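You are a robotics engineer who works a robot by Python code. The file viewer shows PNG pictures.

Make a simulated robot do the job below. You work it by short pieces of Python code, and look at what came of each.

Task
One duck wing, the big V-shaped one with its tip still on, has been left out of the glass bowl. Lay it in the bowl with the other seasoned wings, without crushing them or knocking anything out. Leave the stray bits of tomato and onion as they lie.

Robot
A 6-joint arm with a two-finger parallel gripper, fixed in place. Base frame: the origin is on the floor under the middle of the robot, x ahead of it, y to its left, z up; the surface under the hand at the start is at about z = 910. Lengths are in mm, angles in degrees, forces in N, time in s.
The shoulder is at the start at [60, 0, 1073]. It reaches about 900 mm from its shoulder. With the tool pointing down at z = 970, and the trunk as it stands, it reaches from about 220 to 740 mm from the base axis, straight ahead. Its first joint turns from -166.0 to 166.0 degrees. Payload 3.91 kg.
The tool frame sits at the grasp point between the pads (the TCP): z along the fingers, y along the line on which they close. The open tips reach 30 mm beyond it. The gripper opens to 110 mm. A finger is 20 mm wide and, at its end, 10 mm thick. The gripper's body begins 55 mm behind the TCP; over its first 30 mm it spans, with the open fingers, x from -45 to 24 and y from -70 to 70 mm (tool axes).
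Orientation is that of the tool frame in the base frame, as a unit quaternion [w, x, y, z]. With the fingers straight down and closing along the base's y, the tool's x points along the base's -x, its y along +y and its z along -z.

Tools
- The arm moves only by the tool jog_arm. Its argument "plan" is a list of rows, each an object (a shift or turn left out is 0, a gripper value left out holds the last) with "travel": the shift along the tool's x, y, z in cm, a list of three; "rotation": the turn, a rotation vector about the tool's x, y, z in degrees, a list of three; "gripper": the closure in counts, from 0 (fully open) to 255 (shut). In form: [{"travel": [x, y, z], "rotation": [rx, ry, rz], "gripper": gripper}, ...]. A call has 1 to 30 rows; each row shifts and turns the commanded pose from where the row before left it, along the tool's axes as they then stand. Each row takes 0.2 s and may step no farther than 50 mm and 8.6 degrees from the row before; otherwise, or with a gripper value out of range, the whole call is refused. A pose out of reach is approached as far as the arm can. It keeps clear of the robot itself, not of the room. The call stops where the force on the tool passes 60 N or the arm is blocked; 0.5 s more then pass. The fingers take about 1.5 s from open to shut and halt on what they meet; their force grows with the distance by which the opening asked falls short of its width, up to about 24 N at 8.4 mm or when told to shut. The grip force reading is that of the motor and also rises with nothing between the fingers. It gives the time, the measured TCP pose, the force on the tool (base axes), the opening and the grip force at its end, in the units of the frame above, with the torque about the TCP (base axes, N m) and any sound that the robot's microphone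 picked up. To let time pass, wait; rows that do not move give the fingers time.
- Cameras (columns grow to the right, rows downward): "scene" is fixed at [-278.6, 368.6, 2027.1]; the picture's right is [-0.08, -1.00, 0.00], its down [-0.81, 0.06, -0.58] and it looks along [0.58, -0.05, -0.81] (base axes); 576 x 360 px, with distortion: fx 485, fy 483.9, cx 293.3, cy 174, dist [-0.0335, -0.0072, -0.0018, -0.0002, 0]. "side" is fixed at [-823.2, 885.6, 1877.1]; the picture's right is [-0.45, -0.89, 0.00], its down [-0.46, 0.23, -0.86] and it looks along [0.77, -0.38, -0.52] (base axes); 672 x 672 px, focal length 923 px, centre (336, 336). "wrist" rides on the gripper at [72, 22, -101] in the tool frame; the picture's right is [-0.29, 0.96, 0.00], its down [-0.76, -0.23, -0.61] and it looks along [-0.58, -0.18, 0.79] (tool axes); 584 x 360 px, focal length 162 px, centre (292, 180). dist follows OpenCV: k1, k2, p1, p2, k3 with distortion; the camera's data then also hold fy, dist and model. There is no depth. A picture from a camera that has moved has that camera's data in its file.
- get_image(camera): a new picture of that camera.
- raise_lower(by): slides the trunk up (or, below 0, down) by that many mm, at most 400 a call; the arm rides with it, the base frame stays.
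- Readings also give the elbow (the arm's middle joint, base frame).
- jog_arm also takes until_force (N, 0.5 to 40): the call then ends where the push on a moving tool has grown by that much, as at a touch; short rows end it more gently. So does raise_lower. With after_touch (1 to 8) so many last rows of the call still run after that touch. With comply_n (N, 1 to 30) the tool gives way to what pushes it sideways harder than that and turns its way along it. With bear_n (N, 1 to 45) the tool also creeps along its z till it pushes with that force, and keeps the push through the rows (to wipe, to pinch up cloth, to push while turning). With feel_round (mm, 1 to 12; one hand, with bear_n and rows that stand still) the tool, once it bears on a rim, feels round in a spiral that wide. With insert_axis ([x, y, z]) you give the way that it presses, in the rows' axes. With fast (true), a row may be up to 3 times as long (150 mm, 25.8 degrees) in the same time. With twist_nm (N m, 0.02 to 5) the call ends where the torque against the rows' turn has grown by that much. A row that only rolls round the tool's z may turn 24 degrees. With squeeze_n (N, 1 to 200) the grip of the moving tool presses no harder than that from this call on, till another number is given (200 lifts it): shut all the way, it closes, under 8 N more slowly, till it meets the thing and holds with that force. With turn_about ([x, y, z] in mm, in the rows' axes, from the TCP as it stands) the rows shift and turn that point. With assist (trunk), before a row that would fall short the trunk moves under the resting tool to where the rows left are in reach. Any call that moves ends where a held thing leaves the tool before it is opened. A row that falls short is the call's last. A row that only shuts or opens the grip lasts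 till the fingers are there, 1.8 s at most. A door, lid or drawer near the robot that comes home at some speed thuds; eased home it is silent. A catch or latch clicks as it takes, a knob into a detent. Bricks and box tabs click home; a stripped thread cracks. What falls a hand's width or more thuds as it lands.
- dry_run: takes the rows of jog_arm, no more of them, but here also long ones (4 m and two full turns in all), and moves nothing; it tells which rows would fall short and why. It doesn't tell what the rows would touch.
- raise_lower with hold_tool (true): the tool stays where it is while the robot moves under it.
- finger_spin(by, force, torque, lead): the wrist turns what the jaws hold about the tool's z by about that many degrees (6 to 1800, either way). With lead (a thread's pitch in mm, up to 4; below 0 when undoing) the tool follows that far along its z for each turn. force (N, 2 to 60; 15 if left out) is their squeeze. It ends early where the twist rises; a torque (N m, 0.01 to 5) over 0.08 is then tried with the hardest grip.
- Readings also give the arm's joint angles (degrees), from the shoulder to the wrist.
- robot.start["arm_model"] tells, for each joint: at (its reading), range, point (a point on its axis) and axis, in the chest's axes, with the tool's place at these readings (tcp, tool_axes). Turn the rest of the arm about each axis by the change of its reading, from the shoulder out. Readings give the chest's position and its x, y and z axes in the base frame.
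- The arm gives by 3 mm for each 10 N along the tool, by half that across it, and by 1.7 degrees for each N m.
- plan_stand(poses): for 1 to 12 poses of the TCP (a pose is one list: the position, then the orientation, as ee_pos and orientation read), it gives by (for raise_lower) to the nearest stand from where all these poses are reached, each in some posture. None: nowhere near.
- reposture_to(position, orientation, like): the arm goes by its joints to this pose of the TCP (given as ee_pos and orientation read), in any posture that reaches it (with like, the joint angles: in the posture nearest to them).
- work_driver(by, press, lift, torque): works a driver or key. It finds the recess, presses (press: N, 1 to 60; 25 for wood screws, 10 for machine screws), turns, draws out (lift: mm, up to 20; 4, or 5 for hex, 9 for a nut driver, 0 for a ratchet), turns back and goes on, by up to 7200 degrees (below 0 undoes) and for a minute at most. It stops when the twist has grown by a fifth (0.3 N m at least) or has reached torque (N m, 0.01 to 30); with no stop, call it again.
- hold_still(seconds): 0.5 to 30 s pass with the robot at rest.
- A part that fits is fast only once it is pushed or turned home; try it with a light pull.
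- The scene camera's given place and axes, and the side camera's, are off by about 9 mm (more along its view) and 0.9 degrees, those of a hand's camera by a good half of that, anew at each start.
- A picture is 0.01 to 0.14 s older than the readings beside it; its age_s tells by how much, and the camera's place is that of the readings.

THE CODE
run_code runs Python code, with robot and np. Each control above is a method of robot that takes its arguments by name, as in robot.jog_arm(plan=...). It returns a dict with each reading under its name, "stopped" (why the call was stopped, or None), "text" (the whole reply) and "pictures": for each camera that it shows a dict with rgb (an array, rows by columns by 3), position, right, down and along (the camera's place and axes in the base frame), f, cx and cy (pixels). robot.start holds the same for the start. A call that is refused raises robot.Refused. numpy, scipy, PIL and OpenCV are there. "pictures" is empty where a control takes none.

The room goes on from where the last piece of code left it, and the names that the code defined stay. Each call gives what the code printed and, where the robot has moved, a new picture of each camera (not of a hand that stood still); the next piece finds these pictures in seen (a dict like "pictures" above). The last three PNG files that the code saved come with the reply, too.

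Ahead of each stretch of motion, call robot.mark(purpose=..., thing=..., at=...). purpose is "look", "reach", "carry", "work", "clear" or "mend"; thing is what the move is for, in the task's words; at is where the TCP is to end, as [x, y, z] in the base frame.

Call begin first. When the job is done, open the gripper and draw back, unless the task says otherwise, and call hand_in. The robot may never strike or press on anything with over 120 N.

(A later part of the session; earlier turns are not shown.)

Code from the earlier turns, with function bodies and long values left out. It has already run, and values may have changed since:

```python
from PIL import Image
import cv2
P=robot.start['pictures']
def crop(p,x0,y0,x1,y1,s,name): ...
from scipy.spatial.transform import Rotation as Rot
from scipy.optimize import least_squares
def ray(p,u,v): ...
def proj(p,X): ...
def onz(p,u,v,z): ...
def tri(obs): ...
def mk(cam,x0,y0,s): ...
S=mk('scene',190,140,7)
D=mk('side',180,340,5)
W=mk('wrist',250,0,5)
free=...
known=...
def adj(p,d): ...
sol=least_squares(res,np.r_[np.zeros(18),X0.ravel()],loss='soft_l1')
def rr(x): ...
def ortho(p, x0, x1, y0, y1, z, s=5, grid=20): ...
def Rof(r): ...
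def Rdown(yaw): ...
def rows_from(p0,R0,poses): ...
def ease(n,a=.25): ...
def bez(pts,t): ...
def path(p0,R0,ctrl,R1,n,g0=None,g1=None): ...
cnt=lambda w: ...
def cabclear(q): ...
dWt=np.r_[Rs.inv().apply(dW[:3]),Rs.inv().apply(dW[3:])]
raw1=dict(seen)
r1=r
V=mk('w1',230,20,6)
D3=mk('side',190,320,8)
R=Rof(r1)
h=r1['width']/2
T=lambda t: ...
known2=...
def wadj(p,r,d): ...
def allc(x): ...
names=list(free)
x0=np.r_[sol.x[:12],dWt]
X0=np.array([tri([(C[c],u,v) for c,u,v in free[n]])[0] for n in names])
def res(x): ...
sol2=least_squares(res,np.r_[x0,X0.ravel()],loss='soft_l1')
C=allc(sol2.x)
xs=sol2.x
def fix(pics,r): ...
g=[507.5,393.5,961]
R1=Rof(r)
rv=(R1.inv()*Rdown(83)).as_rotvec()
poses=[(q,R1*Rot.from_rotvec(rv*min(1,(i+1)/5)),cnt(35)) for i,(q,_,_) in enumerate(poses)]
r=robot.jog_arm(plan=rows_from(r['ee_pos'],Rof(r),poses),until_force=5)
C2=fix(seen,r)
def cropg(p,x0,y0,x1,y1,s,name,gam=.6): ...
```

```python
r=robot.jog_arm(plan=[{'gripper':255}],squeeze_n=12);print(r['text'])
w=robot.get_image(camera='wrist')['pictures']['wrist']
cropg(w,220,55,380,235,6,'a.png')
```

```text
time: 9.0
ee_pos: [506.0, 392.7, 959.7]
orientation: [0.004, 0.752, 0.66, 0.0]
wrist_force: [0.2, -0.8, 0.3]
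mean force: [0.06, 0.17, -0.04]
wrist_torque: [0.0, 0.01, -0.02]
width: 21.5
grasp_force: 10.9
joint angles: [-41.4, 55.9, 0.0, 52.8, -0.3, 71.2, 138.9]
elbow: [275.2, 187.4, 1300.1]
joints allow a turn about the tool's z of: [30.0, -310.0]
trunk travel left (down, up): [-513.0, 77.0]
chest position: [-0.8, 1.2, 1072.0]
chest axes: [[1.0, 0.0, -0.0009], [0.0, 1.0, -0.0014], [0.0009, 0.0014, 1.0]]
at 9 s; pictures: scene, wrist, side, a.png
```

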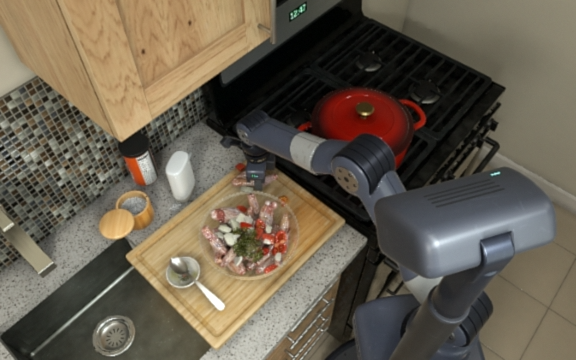

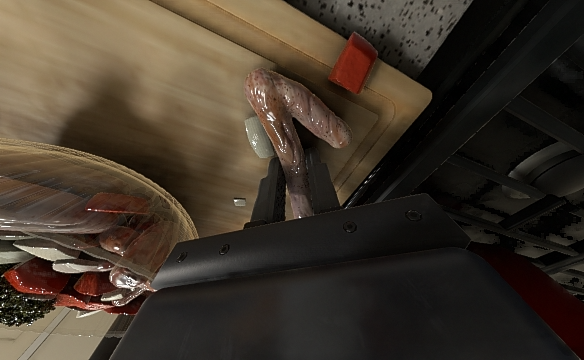

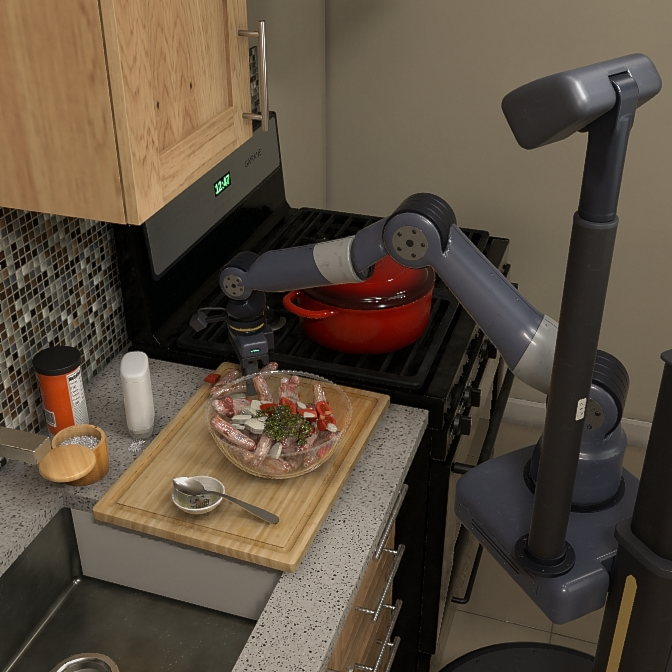

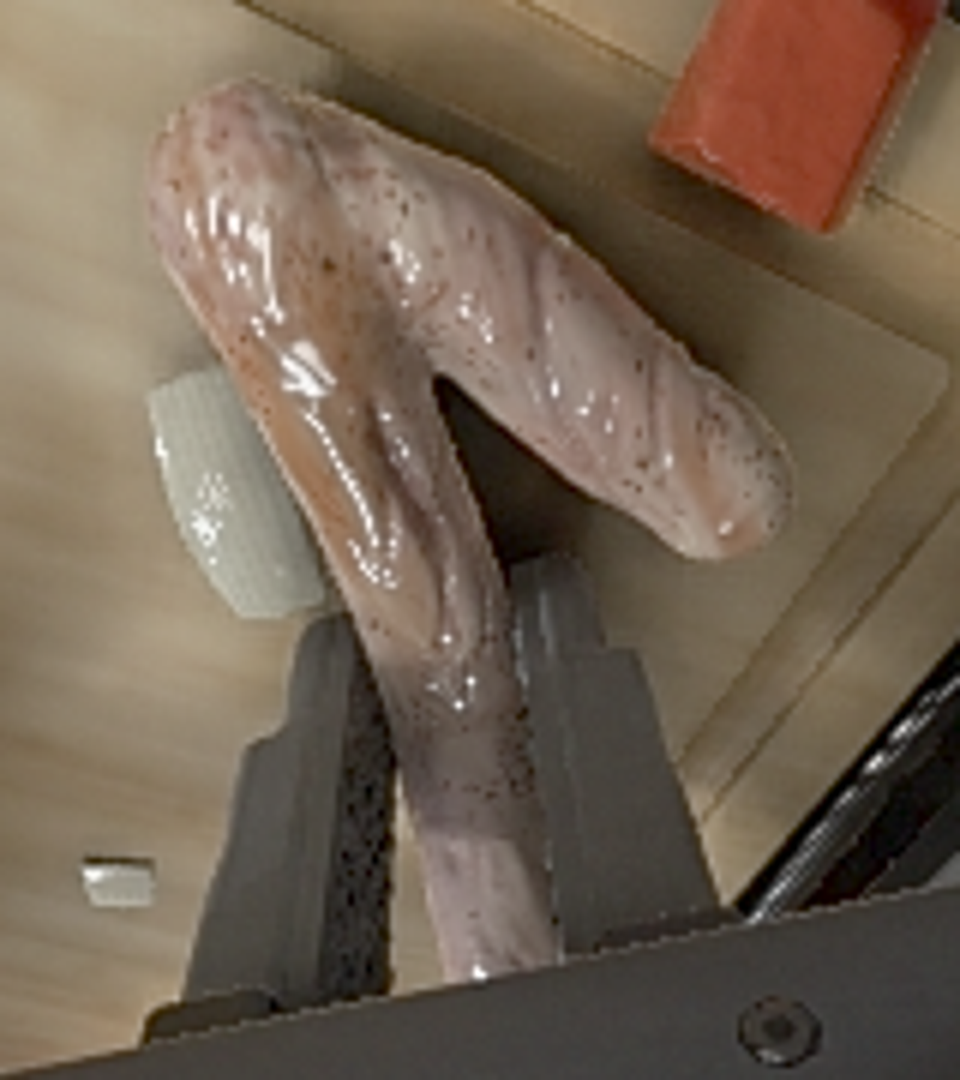

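```python
from scipy.ndimage import gaussian_filter
s=least_squares(rr,[310,420,1010,115],loss='soft_l1');print(s.x); bowl=s.x
def orth0(p,z,x0=185,x1=430,y0=295,y1=545):
    X,Y=np.meshgrid(np.arange(x1,x0,-1.),np.arange(y1,y0,-1.),indexing='ij')
    uv=proj(p,np.c_[X.ravel(),Y.ravel(),np.full(X.size,z)]).astype(np.float32)
    a=cv2.remap(p['rgb'],uv[:,0].reshape(X.shape),uv[:,1].reshape(X.shape),cv2.INTER_LINEAR).astype(np.float32)
    return gaussian_filter(a,(1.5,1.5,0))
zs=np.arange(960,1045,1.5);cost=[]
for z in zs:
    A=[orth0(C[c],z) for c in('wrist','scene','side')]
    A=[a/a[70:170,70:180].mean((0,1)) for a in A]
    c=sum(w*np.minimum(np.abs(A[i]-A[j]).sum(2),1.2) for i,j,w in((0,1,1.5),(1,2,1),(0,2,1)))
    cost.append(gaussian_filter(c,5))
H=zs[np.argmin(cost,0)]
print('     '+' '.join('%4d'%y for y in range(515,325,-10)))
for x in range(400,225,-10): print(x,' '+' '.join('%4d'%H[430-x,545-y] for y in range(515,325,-10)))
for n,(u,v) in {'herbtopR':(500/4,100+632/4),'herbtopL':(300/4,100+510/4),'herbM':(400/4,100+590/4)}.items():
    o,d=ray(C['w1'],u,v);print(n,[(o+d*(x-o[0])/d[0]).round().tolist() for x in(240,260,280,300)])
```

```text
[ 306.71177977  420.14499014 1017.33622783  117.31421728]
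      515  505  495  485  475  465  455  445  435  425  415  405  395  385  375  365  355  345  335
400   994  993 1017 1015 1011 1008 1008 1005 1021  999  999 1005 1012 1014 1014 1015 1017  972  960
390  1000 1002 1023 1042 1015 1014 1014 1029 1027 1044  993  990  988  993 1009 1012 1015  994  964
380   960 1036 1029 1014 1038 1038  997 1036 1035 1003  997 1011  997 1005 1008 1008 1015 1003  999
370   964  961 1021 1015 1044 1003 1003  999 1005 1005 1008 1017 1000 1005 1003 1002 1011 1008 1003
360  1021 1020 1020 1012 1011 1008 1008 1005 1005 1005 1003 1035 1002 1003 1003 1002 1015 1012 1009
350  1011 1011 1014 1024 1003 1009 1011  999 1009 1008 1005 1005 1005 1006 1003  997 1020 1017 1012
340  1014 1017 1018 1011 1044 1009 1009 1002 1005 1002 1000 1009 1008 1006 1006 1023 1026  988 1002
330  1020 1011 1024 1011 1011 1008 1009 1011 1012 1014 1008 1009 1011 1006 1005 1044  994  996 1002
320  1018 1014 1011 1012 1012 1012 1011 1012 1015 1017  972 1011 1012 1006 1005 1003 1000 1000 1003
310  1018 1014 1009 1006 1012 1014 1015 1015 1017 1003  988 1015 1012 1005 1005 1005 1003 1006 1009
300  1014 1012 1006 1036 1012 1012 1015 1015 1011  970  990 1014 1014 1009 1008 1006 1008 1011 1006
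290  1005 1005 1003 1000 1012 1012 1012 1017 1011 1008 1018 1017 1015 1011 1009 1008 1008 1002 1000
280  1002  999  997  994 1044 1011 1011 1020 1018 1015 1008  976 1012 1009 1009 1008 1002 1002  994
270   976  987  993  993  991 1002 1005 1008 1020 1030 1011 1018 1017  987  987  985 1003 1000  994
260   976  988  996  991  982 1003 1005 1008 1009 1018 1014 1021 1018  987  987  987 1003 1002 1023
250  1011  990  987  984  982  982  996 1005 1006 1011 1018 1023 1018  981  963  972 1002 1002 1002
240  1017 1006  991  979  961  973  979  961  963  981  987 1000 1002  999  972 1002 1002 1002  994
230  1020 1009  997  988  978  960  960  960  960  984  985  985  985  975  973 1002 1002  997 1002
herbtopR [[240.0, 389.0, 1018.0], [260.0, 394.0, 1025.0], [280.0, 399.0, 1032.0], [300.0, 404.0, 1040.0]]
herbtopL [[240.0, 451.0, 1009.0], [260.0, 452.0, 1017.0], [280.0, 453.0, 1025.0], [300.0, 454.0, 1033.0]]
herbM [[240.0, 418.0, 1018.0], [260.0, 422.0, 1025.0], [280.0, 425.0, 1032.0], [300.0, 428.0, 1040.0]]
at 9 s; pictures: none, as the robot has not moved
```

```python
robot.mark(purpose='carry',thing='the V-shaped duck wing',at=[335,396,1043])
p=np.array(r['ee_pos'])
poses=path(p,Rof(r),[p+[2,0,40],p+[1,0,75],[500,393,1058]],Rof(r),8)
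r=robot.jog_arm(plan=rows_from(p,Rof(r),poses));print(r['text'])
w=robot.get_image(camera='wrist')['pictures']['wrist']
cropg(w,220,55,380,235,6,'a.png')
crop(robot.get_image(camera='side')['pictures']['side'],180,280,320,420,7,'b.png')
```

```text
time: 10.9
ee_pos: [501.3, 393.0, 1059.4]
orientation: [0.004, 0.752, 0.66, 0.0]
wrist_force: [-0.5, -0.2, -0.7]
wrist_torque: [-0.01, -0.02, -0.01]
width: 21.8
grasp_force: 11.0
joint angles: [-41.7, 49.7, 0.0, 46.5, -0.3, 83.7, 139.1]
elbow: [254.2, 171.7, 1333.6]
joints allow a turn about the tool's z of: [30.0, -310.0]
trunk travel left (down, up): [-513.0, 77.0]
chest position: [-0.8, 1.2, 1072.0]
chest axes: [[1.0, 0.0, -0.0008], [0.0, 1.0, -0.0014], [0.0008, 0.0014, 1.0]]
at 11 s; pictures: scene, wrist, side, a.png, b.png
```

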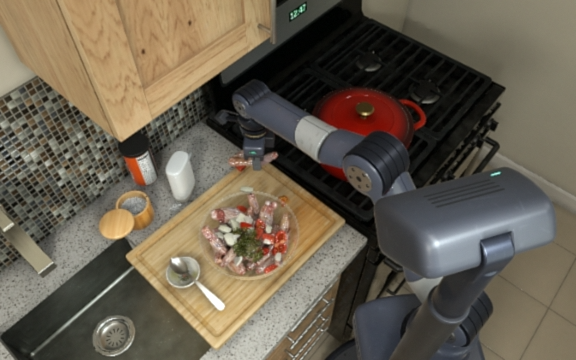

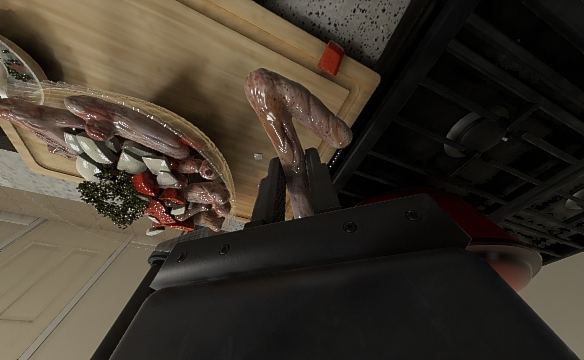

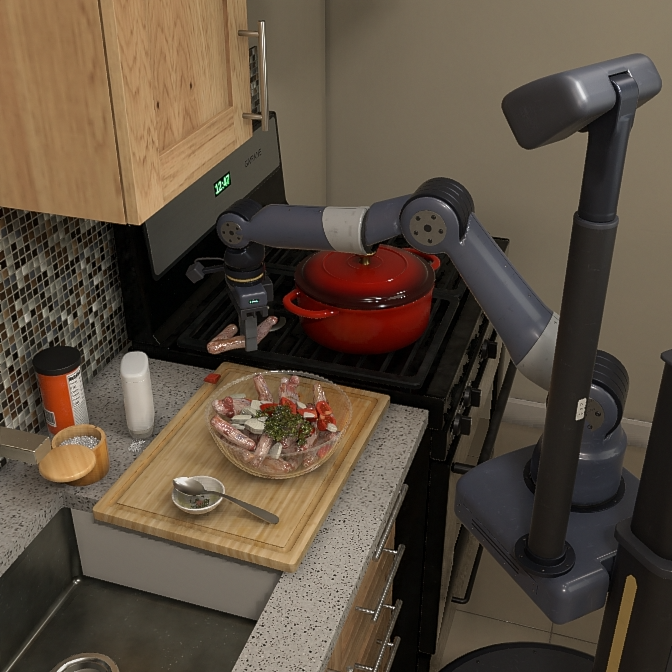

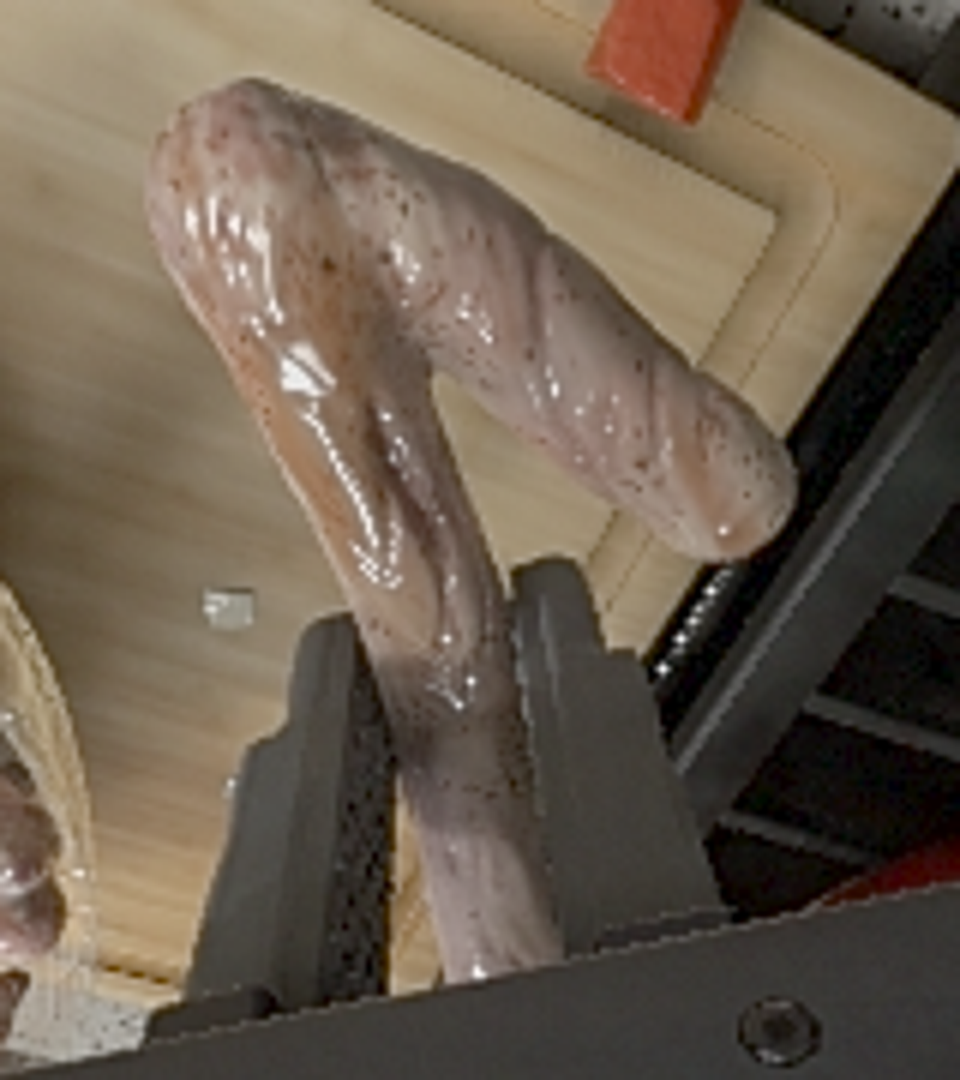

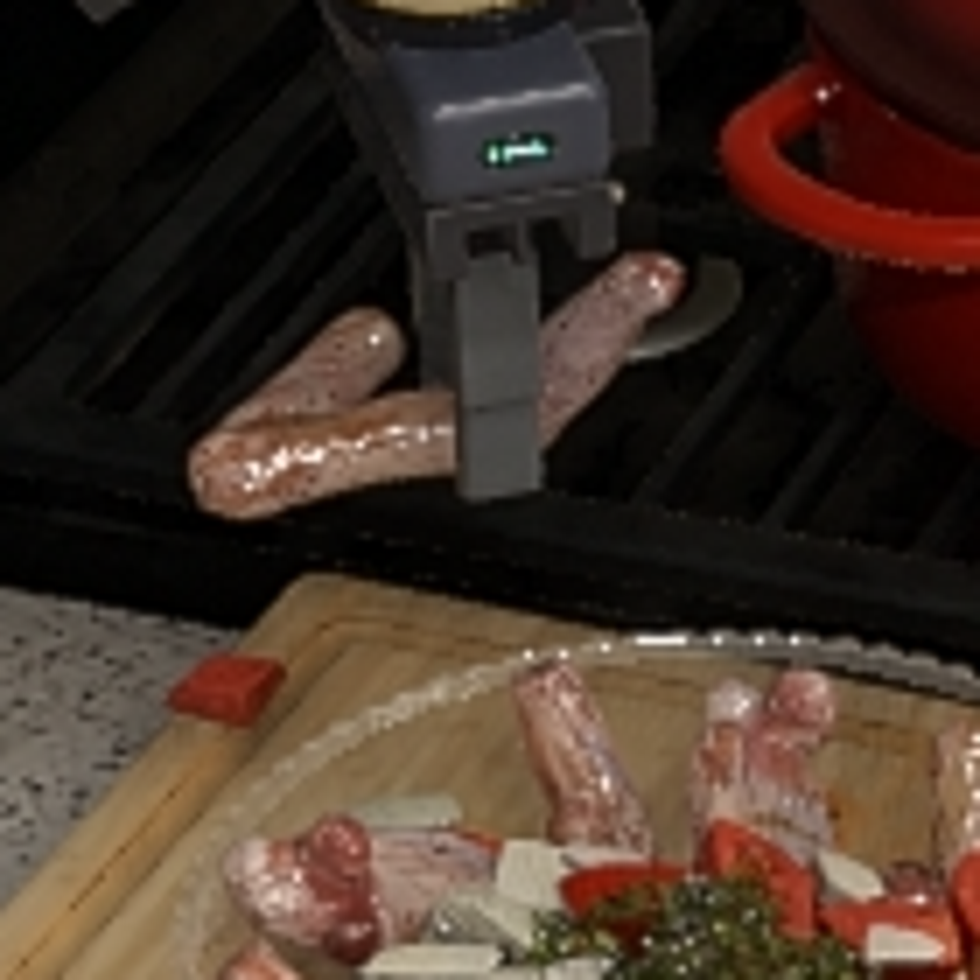

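```python
raw3=dict(seen);r3=r;C3=fix(seen,r)
p=np.array(r['ee_pos'])
poses=path(p,Rof(r),[[480,393,1098],[345,396,1105],[335,396,1062]],Rdown(85),11)
print([np.round(q).tolist() for q,_,_ in poses],[round(cabclear(q)) for q,_,_ in poses])
r=robot.jog_arm(plan=rows_from(p,Rof(r),poses));print(r['text'])
w=robot.get_image(camera='wrist')['pictures']['wrist']
cropg(w,150,20,430,250,4,'a.png',.75)
crop(robot.get_image(camera='side')['pictures']['side'],190,330,370,490,6,'b.png')
```

```text
[[500.0, 393.0, 1062.0], [493.0, 393.0, 1069.0], [477.0, 393.0, 1078.0], [454.0, 394.0, 1086.0], [428.0, 394.0, 1090.0], [400.0, 395.0, 1091.0], [375.0, 395.0, 1088.0], [354.0, 396.0, 1082.0], [340.0, 396.0, 1072.0], [336.0, 396.0, 1065.0], [335.0, 396.0, 1062.0]] [56, 49, 41, 38, 41, 51, 65, 81, 94, 102, 104]
time: 13.4
ee_pos: [335.4, 395.0, 1060.6]
orientation: [-0.002, 0.736, 0.677, -0.002]
wrist_force: [-1.0, -0.4, -0.6]
wrist_torque: [-0.02, 0.02, -0.04]
width: 21.8
grasp_force: 10.6
joint angles: [-54.9, 32.4, 0.0, 75.0, 0.4, 72.7, 149.7]
elbow: [157.5, 140.7, 1394.0]
joints allow a turn about the tool's z of: [20.0, -320.0]
trunk travel left (down, up): [-513.0, 77.0]
chest position: [-1.3, 1.2, 1072.0]
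chest axes: [[1.0, 0.0, -0.0004], [0.0, 1.0, -0.0014], [0.0004, 0.0014, 1.0]]
at 13 s; pictures: scene, wrist, side, a.png, b.png
```

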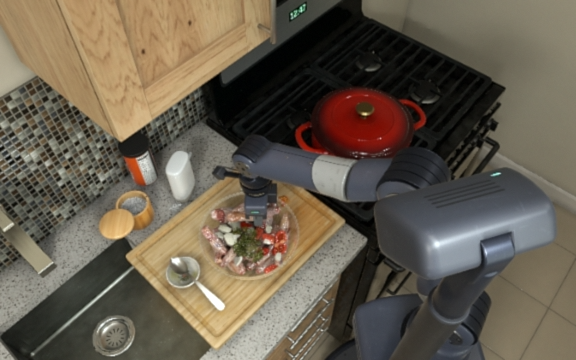

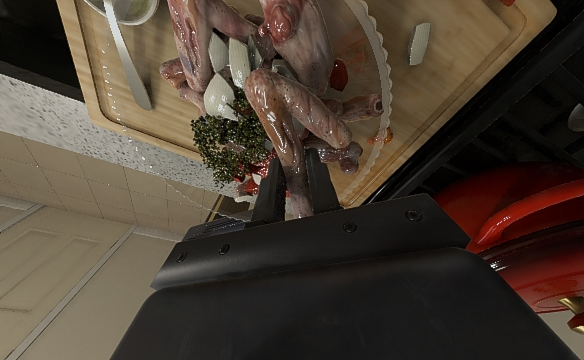

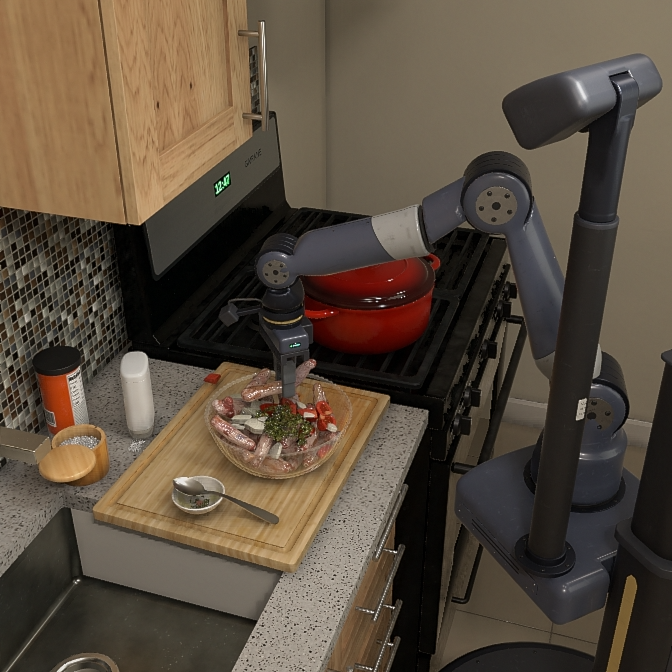

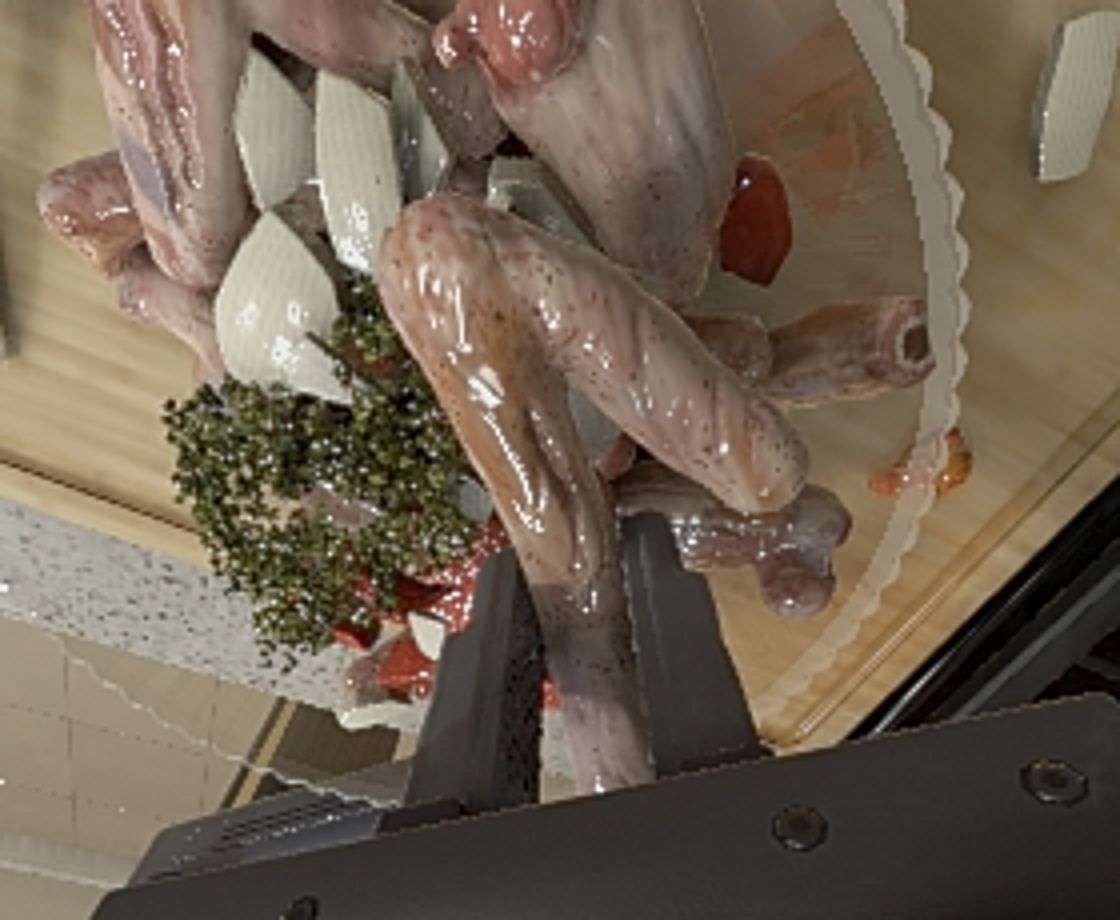

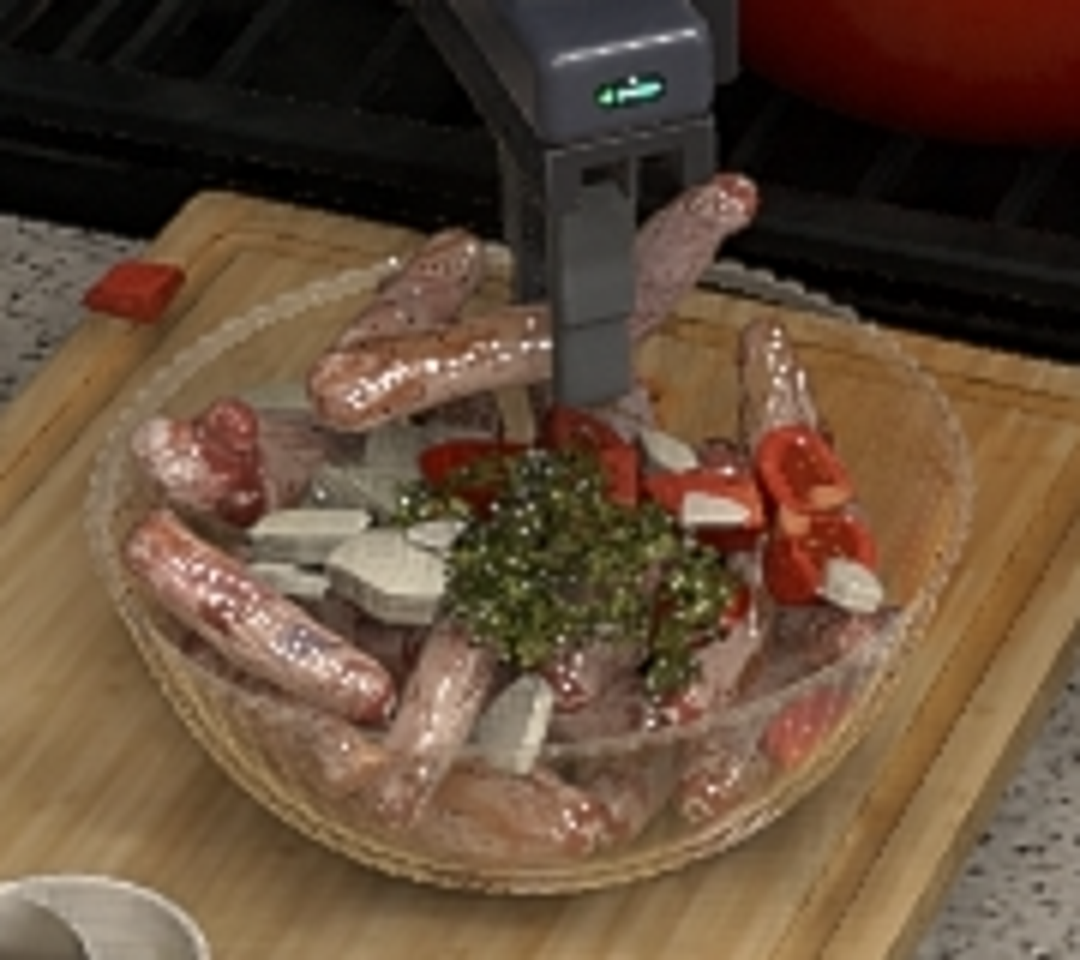

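```python
rows=[{'travel':[0,0,d/10]} for d in [3,3,2]+[1.2]*17]
r=robot.jog_arm(plan=rows,until_force=1.5);print(r['text'])
w=robot.get_image(camera='wrist')['pictures']['wrist']
cropg(w,150,20,430,250,4,'a.png',.75)
crop(robot.get_image(camera='side')['pictures']['side'],190,330,370,490,6,'b.png')
```

```text
time: 16.4
ee_pos: [335.2, 396.2, 1045.7]
orientation: [-0.002, 0.736, 0.677, -0.002]
wrist_force: [-0.2, 0.4, -1.7]
wrist_torque: [0.01, -0.01, -0.02]
width: 21.8
grasp_force: 10.9
joint angles: [-54.9, 33.4, 0.0, 76.4, 0.4, 70.3, 149.6]
elbow: [160.8, 143.9, 1391.0]
joints allow a turn about the tool's z of: [20.0, -320.0]
trunk travel left (down, up): [-513.0, 77.0]
chest position: [-1.3, 1.2, 1071.9]
chest axes: [[1.0, 0.0, -0.0004], [0.0, 1.0, -0.0014], [0.0004, 0.0014, 1.0]]
stopped in row 12: the force on the tool changed by as much as was asked; the commanded pose now lies on the row's line, as far along as the tool got
at 18 s; pictures: scene, wrist, side, a.png, b.png
```

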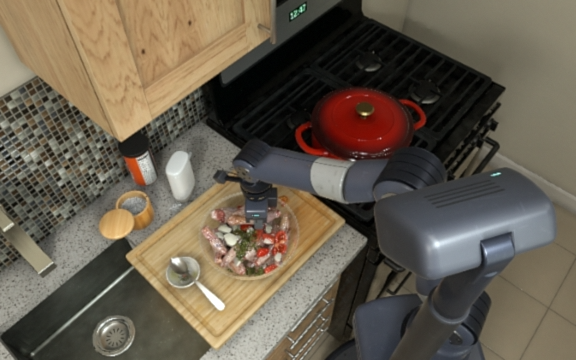

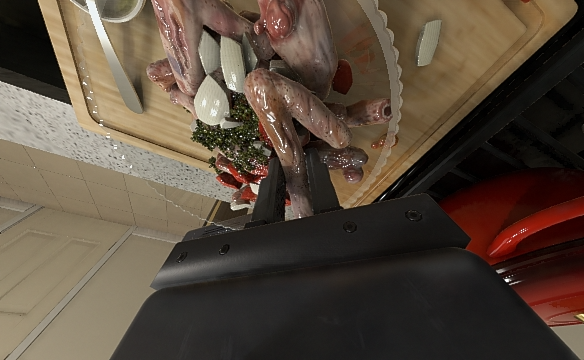

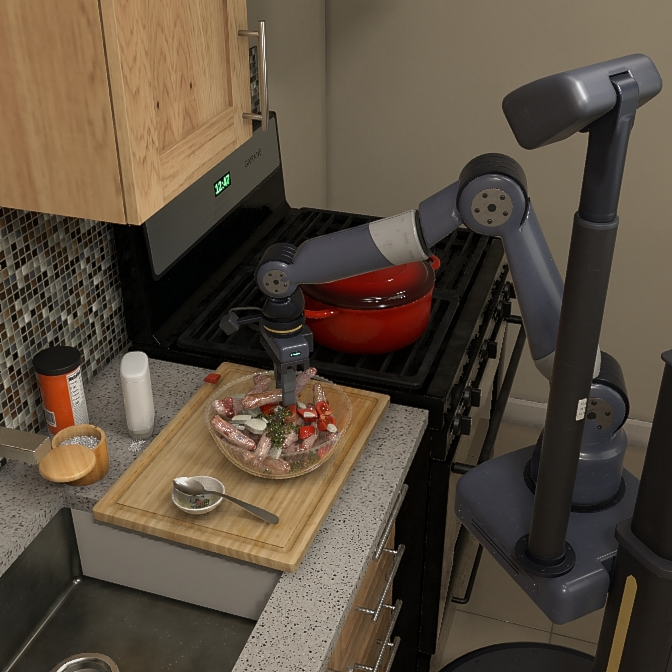

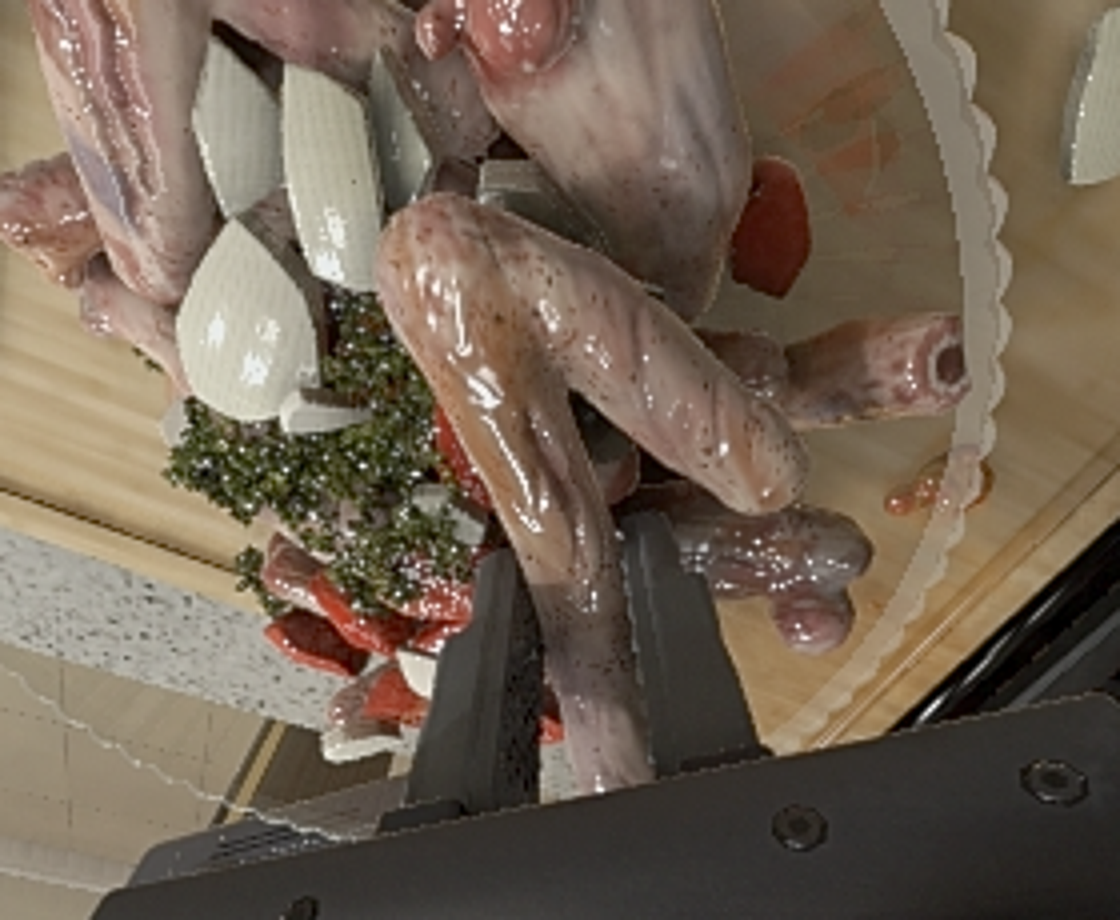

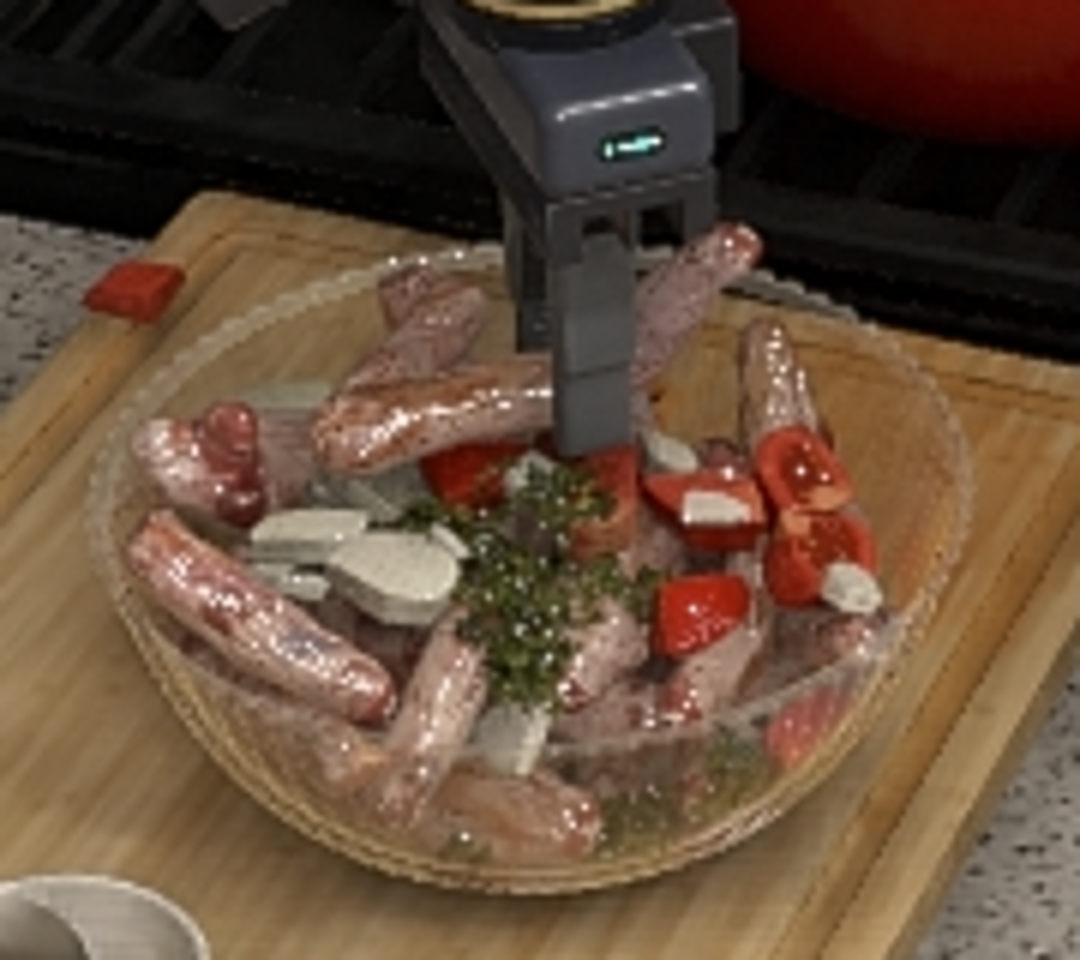

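```python
robot.mark(purpose='clear',thing='the V-shaped duck wing',at=[325,380,1160])
r=robot.jog_arm(plan=[{'travel':[0,0,.1],'gripper':round(cnt(26))},{'gripper':round(cnt(34))},{}]);print(r['text'])
w=robot.get_image(camera='wrist')['pictures']['wrist']
cropg(w,150,20,430,250,4,'a.png',.75)
crop(robot.get_image(camera='side')['pictures']['side'],190,330,370,490,6,'b.png')
```

```text
time: 19.3
ee_pos: [333.9, 395.9, 1045.4]
orientation: [-0.005, 0.736, 0.677, 0.001]
wrist_force: [0.3, -0.8, -0.5]
mean force: [0.1, 0.02, -0.12]
wrist_torque: [-0.01, -0.03, 0.03]
width: 34.4
grasp_force: 0.0
joint angles: [-54.9, 33.1, 0.0, 76.9, 0.7, 69.7, 149.5]
elbow: [161.4, 138.2, 1392.9]
joints allow a turn about the tool's z of: [20.0, -320.0]
trunk travel left (down, up): [-513.0, 77.0]
chest position: [-1.3, 1.1, 1072.0]
chest axes: [[1.0, 0.0, -0.0004], [0.0, 1.0, -0.0013], [0.0004, 0.0013, 1.0]]
at 21 s; pictures: scene, wrist, side, a.png, b.png
```

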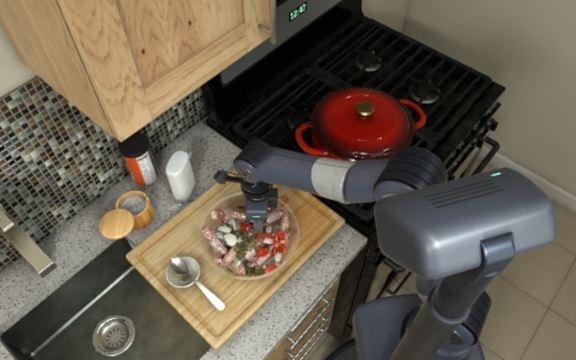

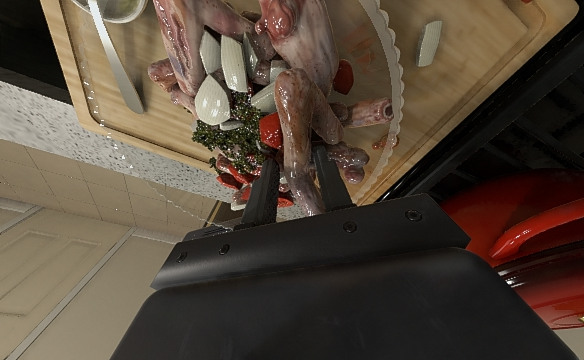

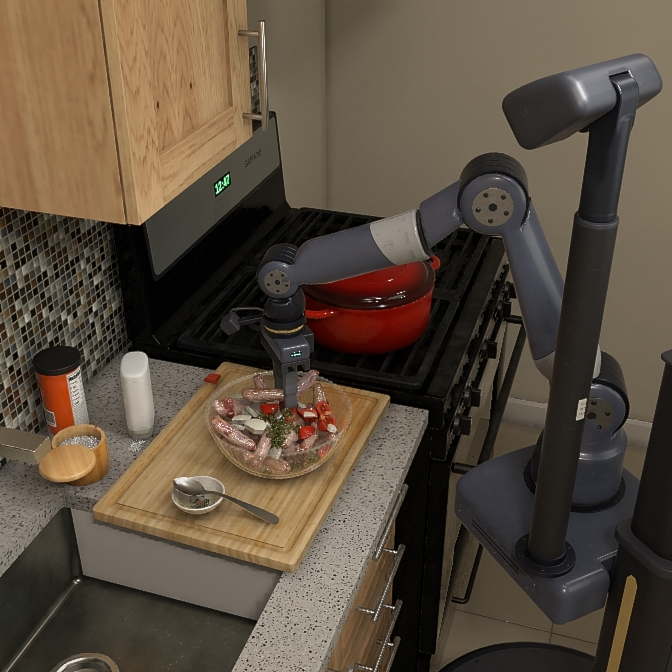

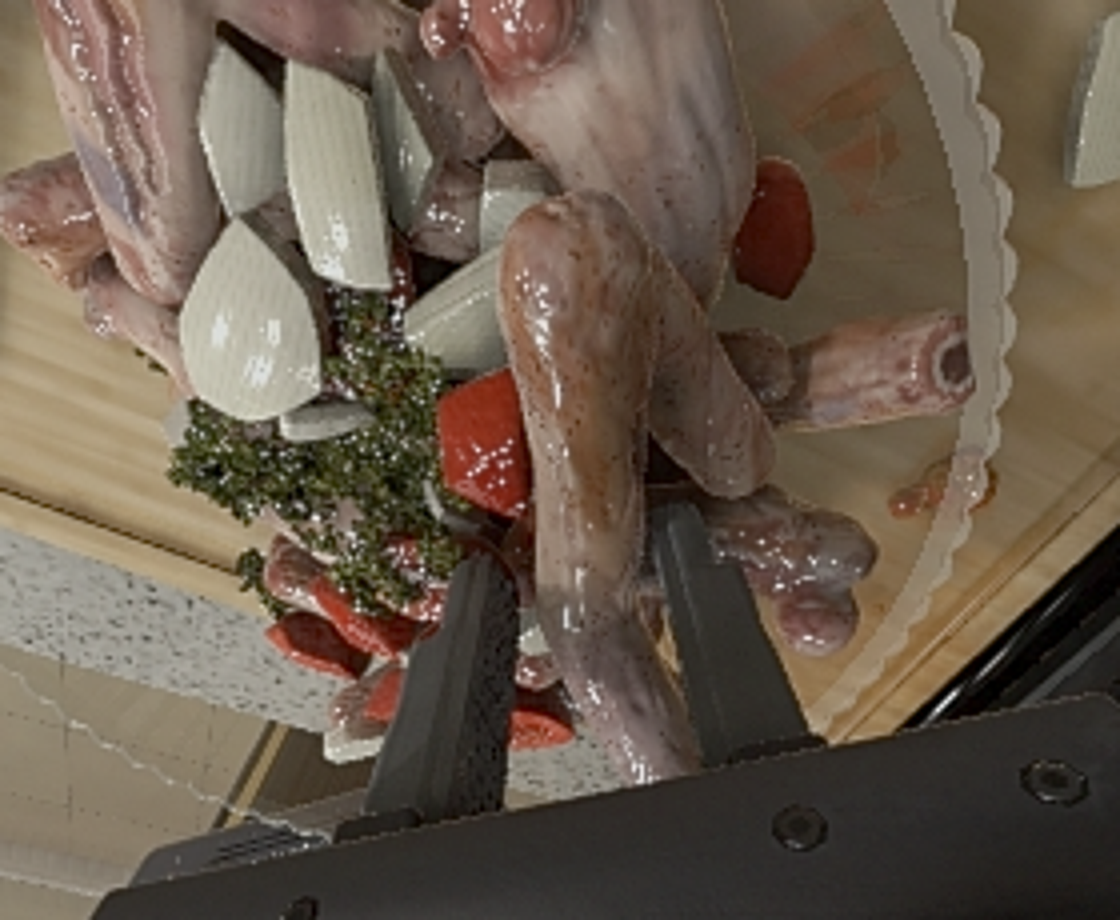

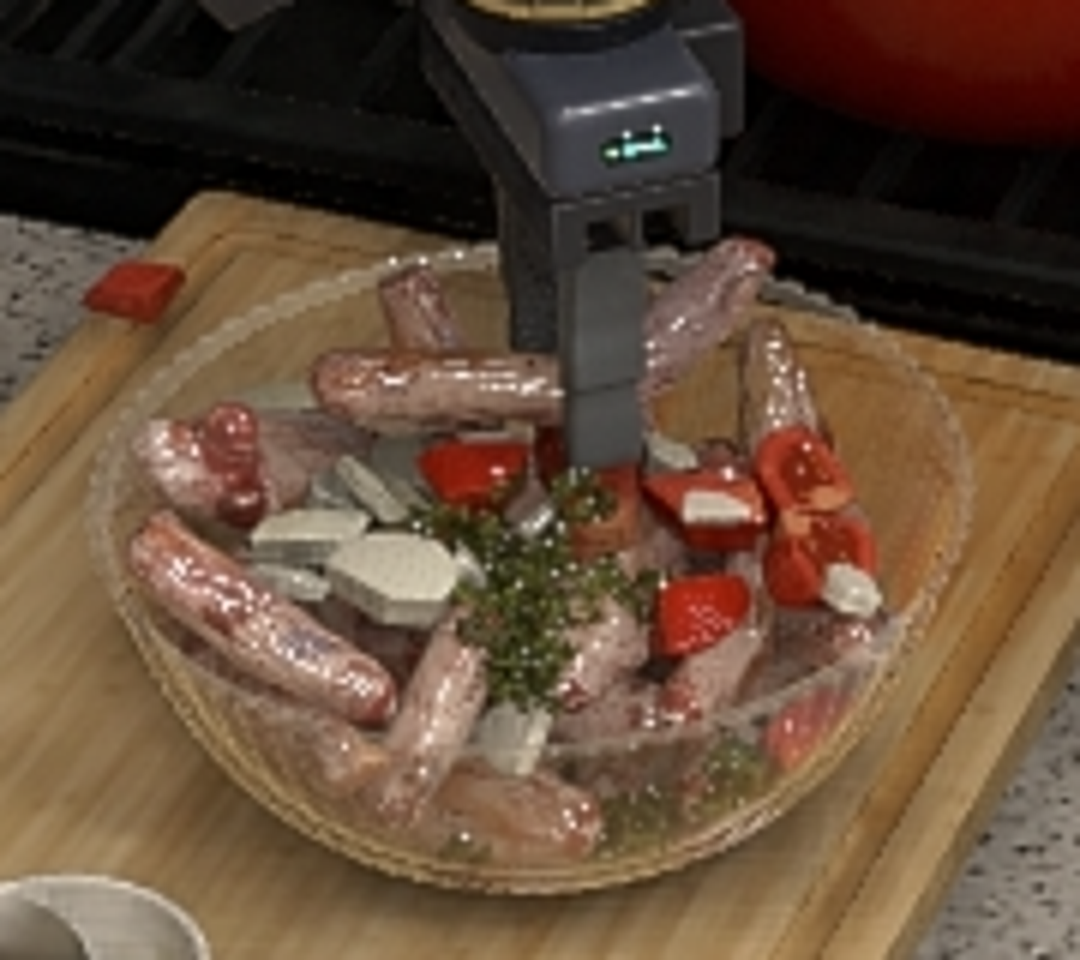

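```python
p=np.array(r['ee_pos'])
poses=path(p,Rof(r),[p+[0,0,35],p+[0,0,85],[325,380,1160]],Rof(r),11)
ws=[39,44,48,54,64,78,92,106,110,110,110]
poses=[(q,Q,cnt(w_)) for (q,Q,_),w_ in zip(poses,ws)]
print([round(cabclear(q)) for q,_,_ in poses])
r=robot.jog_arm(plan=rows_from(p,Rof(r),poses));print(r['text'])
w=robot.get_image(camera='wrist')['pictures']['wrist']
cropg(w,130,0,450,230,4,'a.png',.8)
crop(robot.get_image(camera='side')['pictures']['side'],20,330,440,600,3,'b.png')
crop(robot.get_image(camera='scene')['pictures']['scene'],90,120,380,360,4,'c.png')
```

```text
[115, 110, 101, 91, 83, 76, 72, 70, 71, 73, 73]
time: 23.1
ee_pos: [324.9, 379.6, 1159.3]
orientation: [-0.005, 0.736, 0.677, 0.0]
wrist_force: [0.5, -0.5, 0.2]
wrist_torque: [-0.04, 0.01, -0.03]
width: 109.7
grasp_force: 0.0
joint angles: [-54.6, 25.1, 0.0, 68.3, 0.5, 86.4, 149.4]
elbow: [138.0, 100.9, 1416.5]
joints allow a turn about the tool's z of: [20.0, -320.0]
trunk travel left (down, up): [-513.0, 77.0]
chest position: [-0.1, 2.1, 1072.8]
chest axes: [[1.0, 0.0, -0.0003], [0.0, 1.0, -0.0012], [0.0003, 0.0012, 1.0]]
at 26 s; pictures: scene, wrist, side, a.png, b.png, c.png
```

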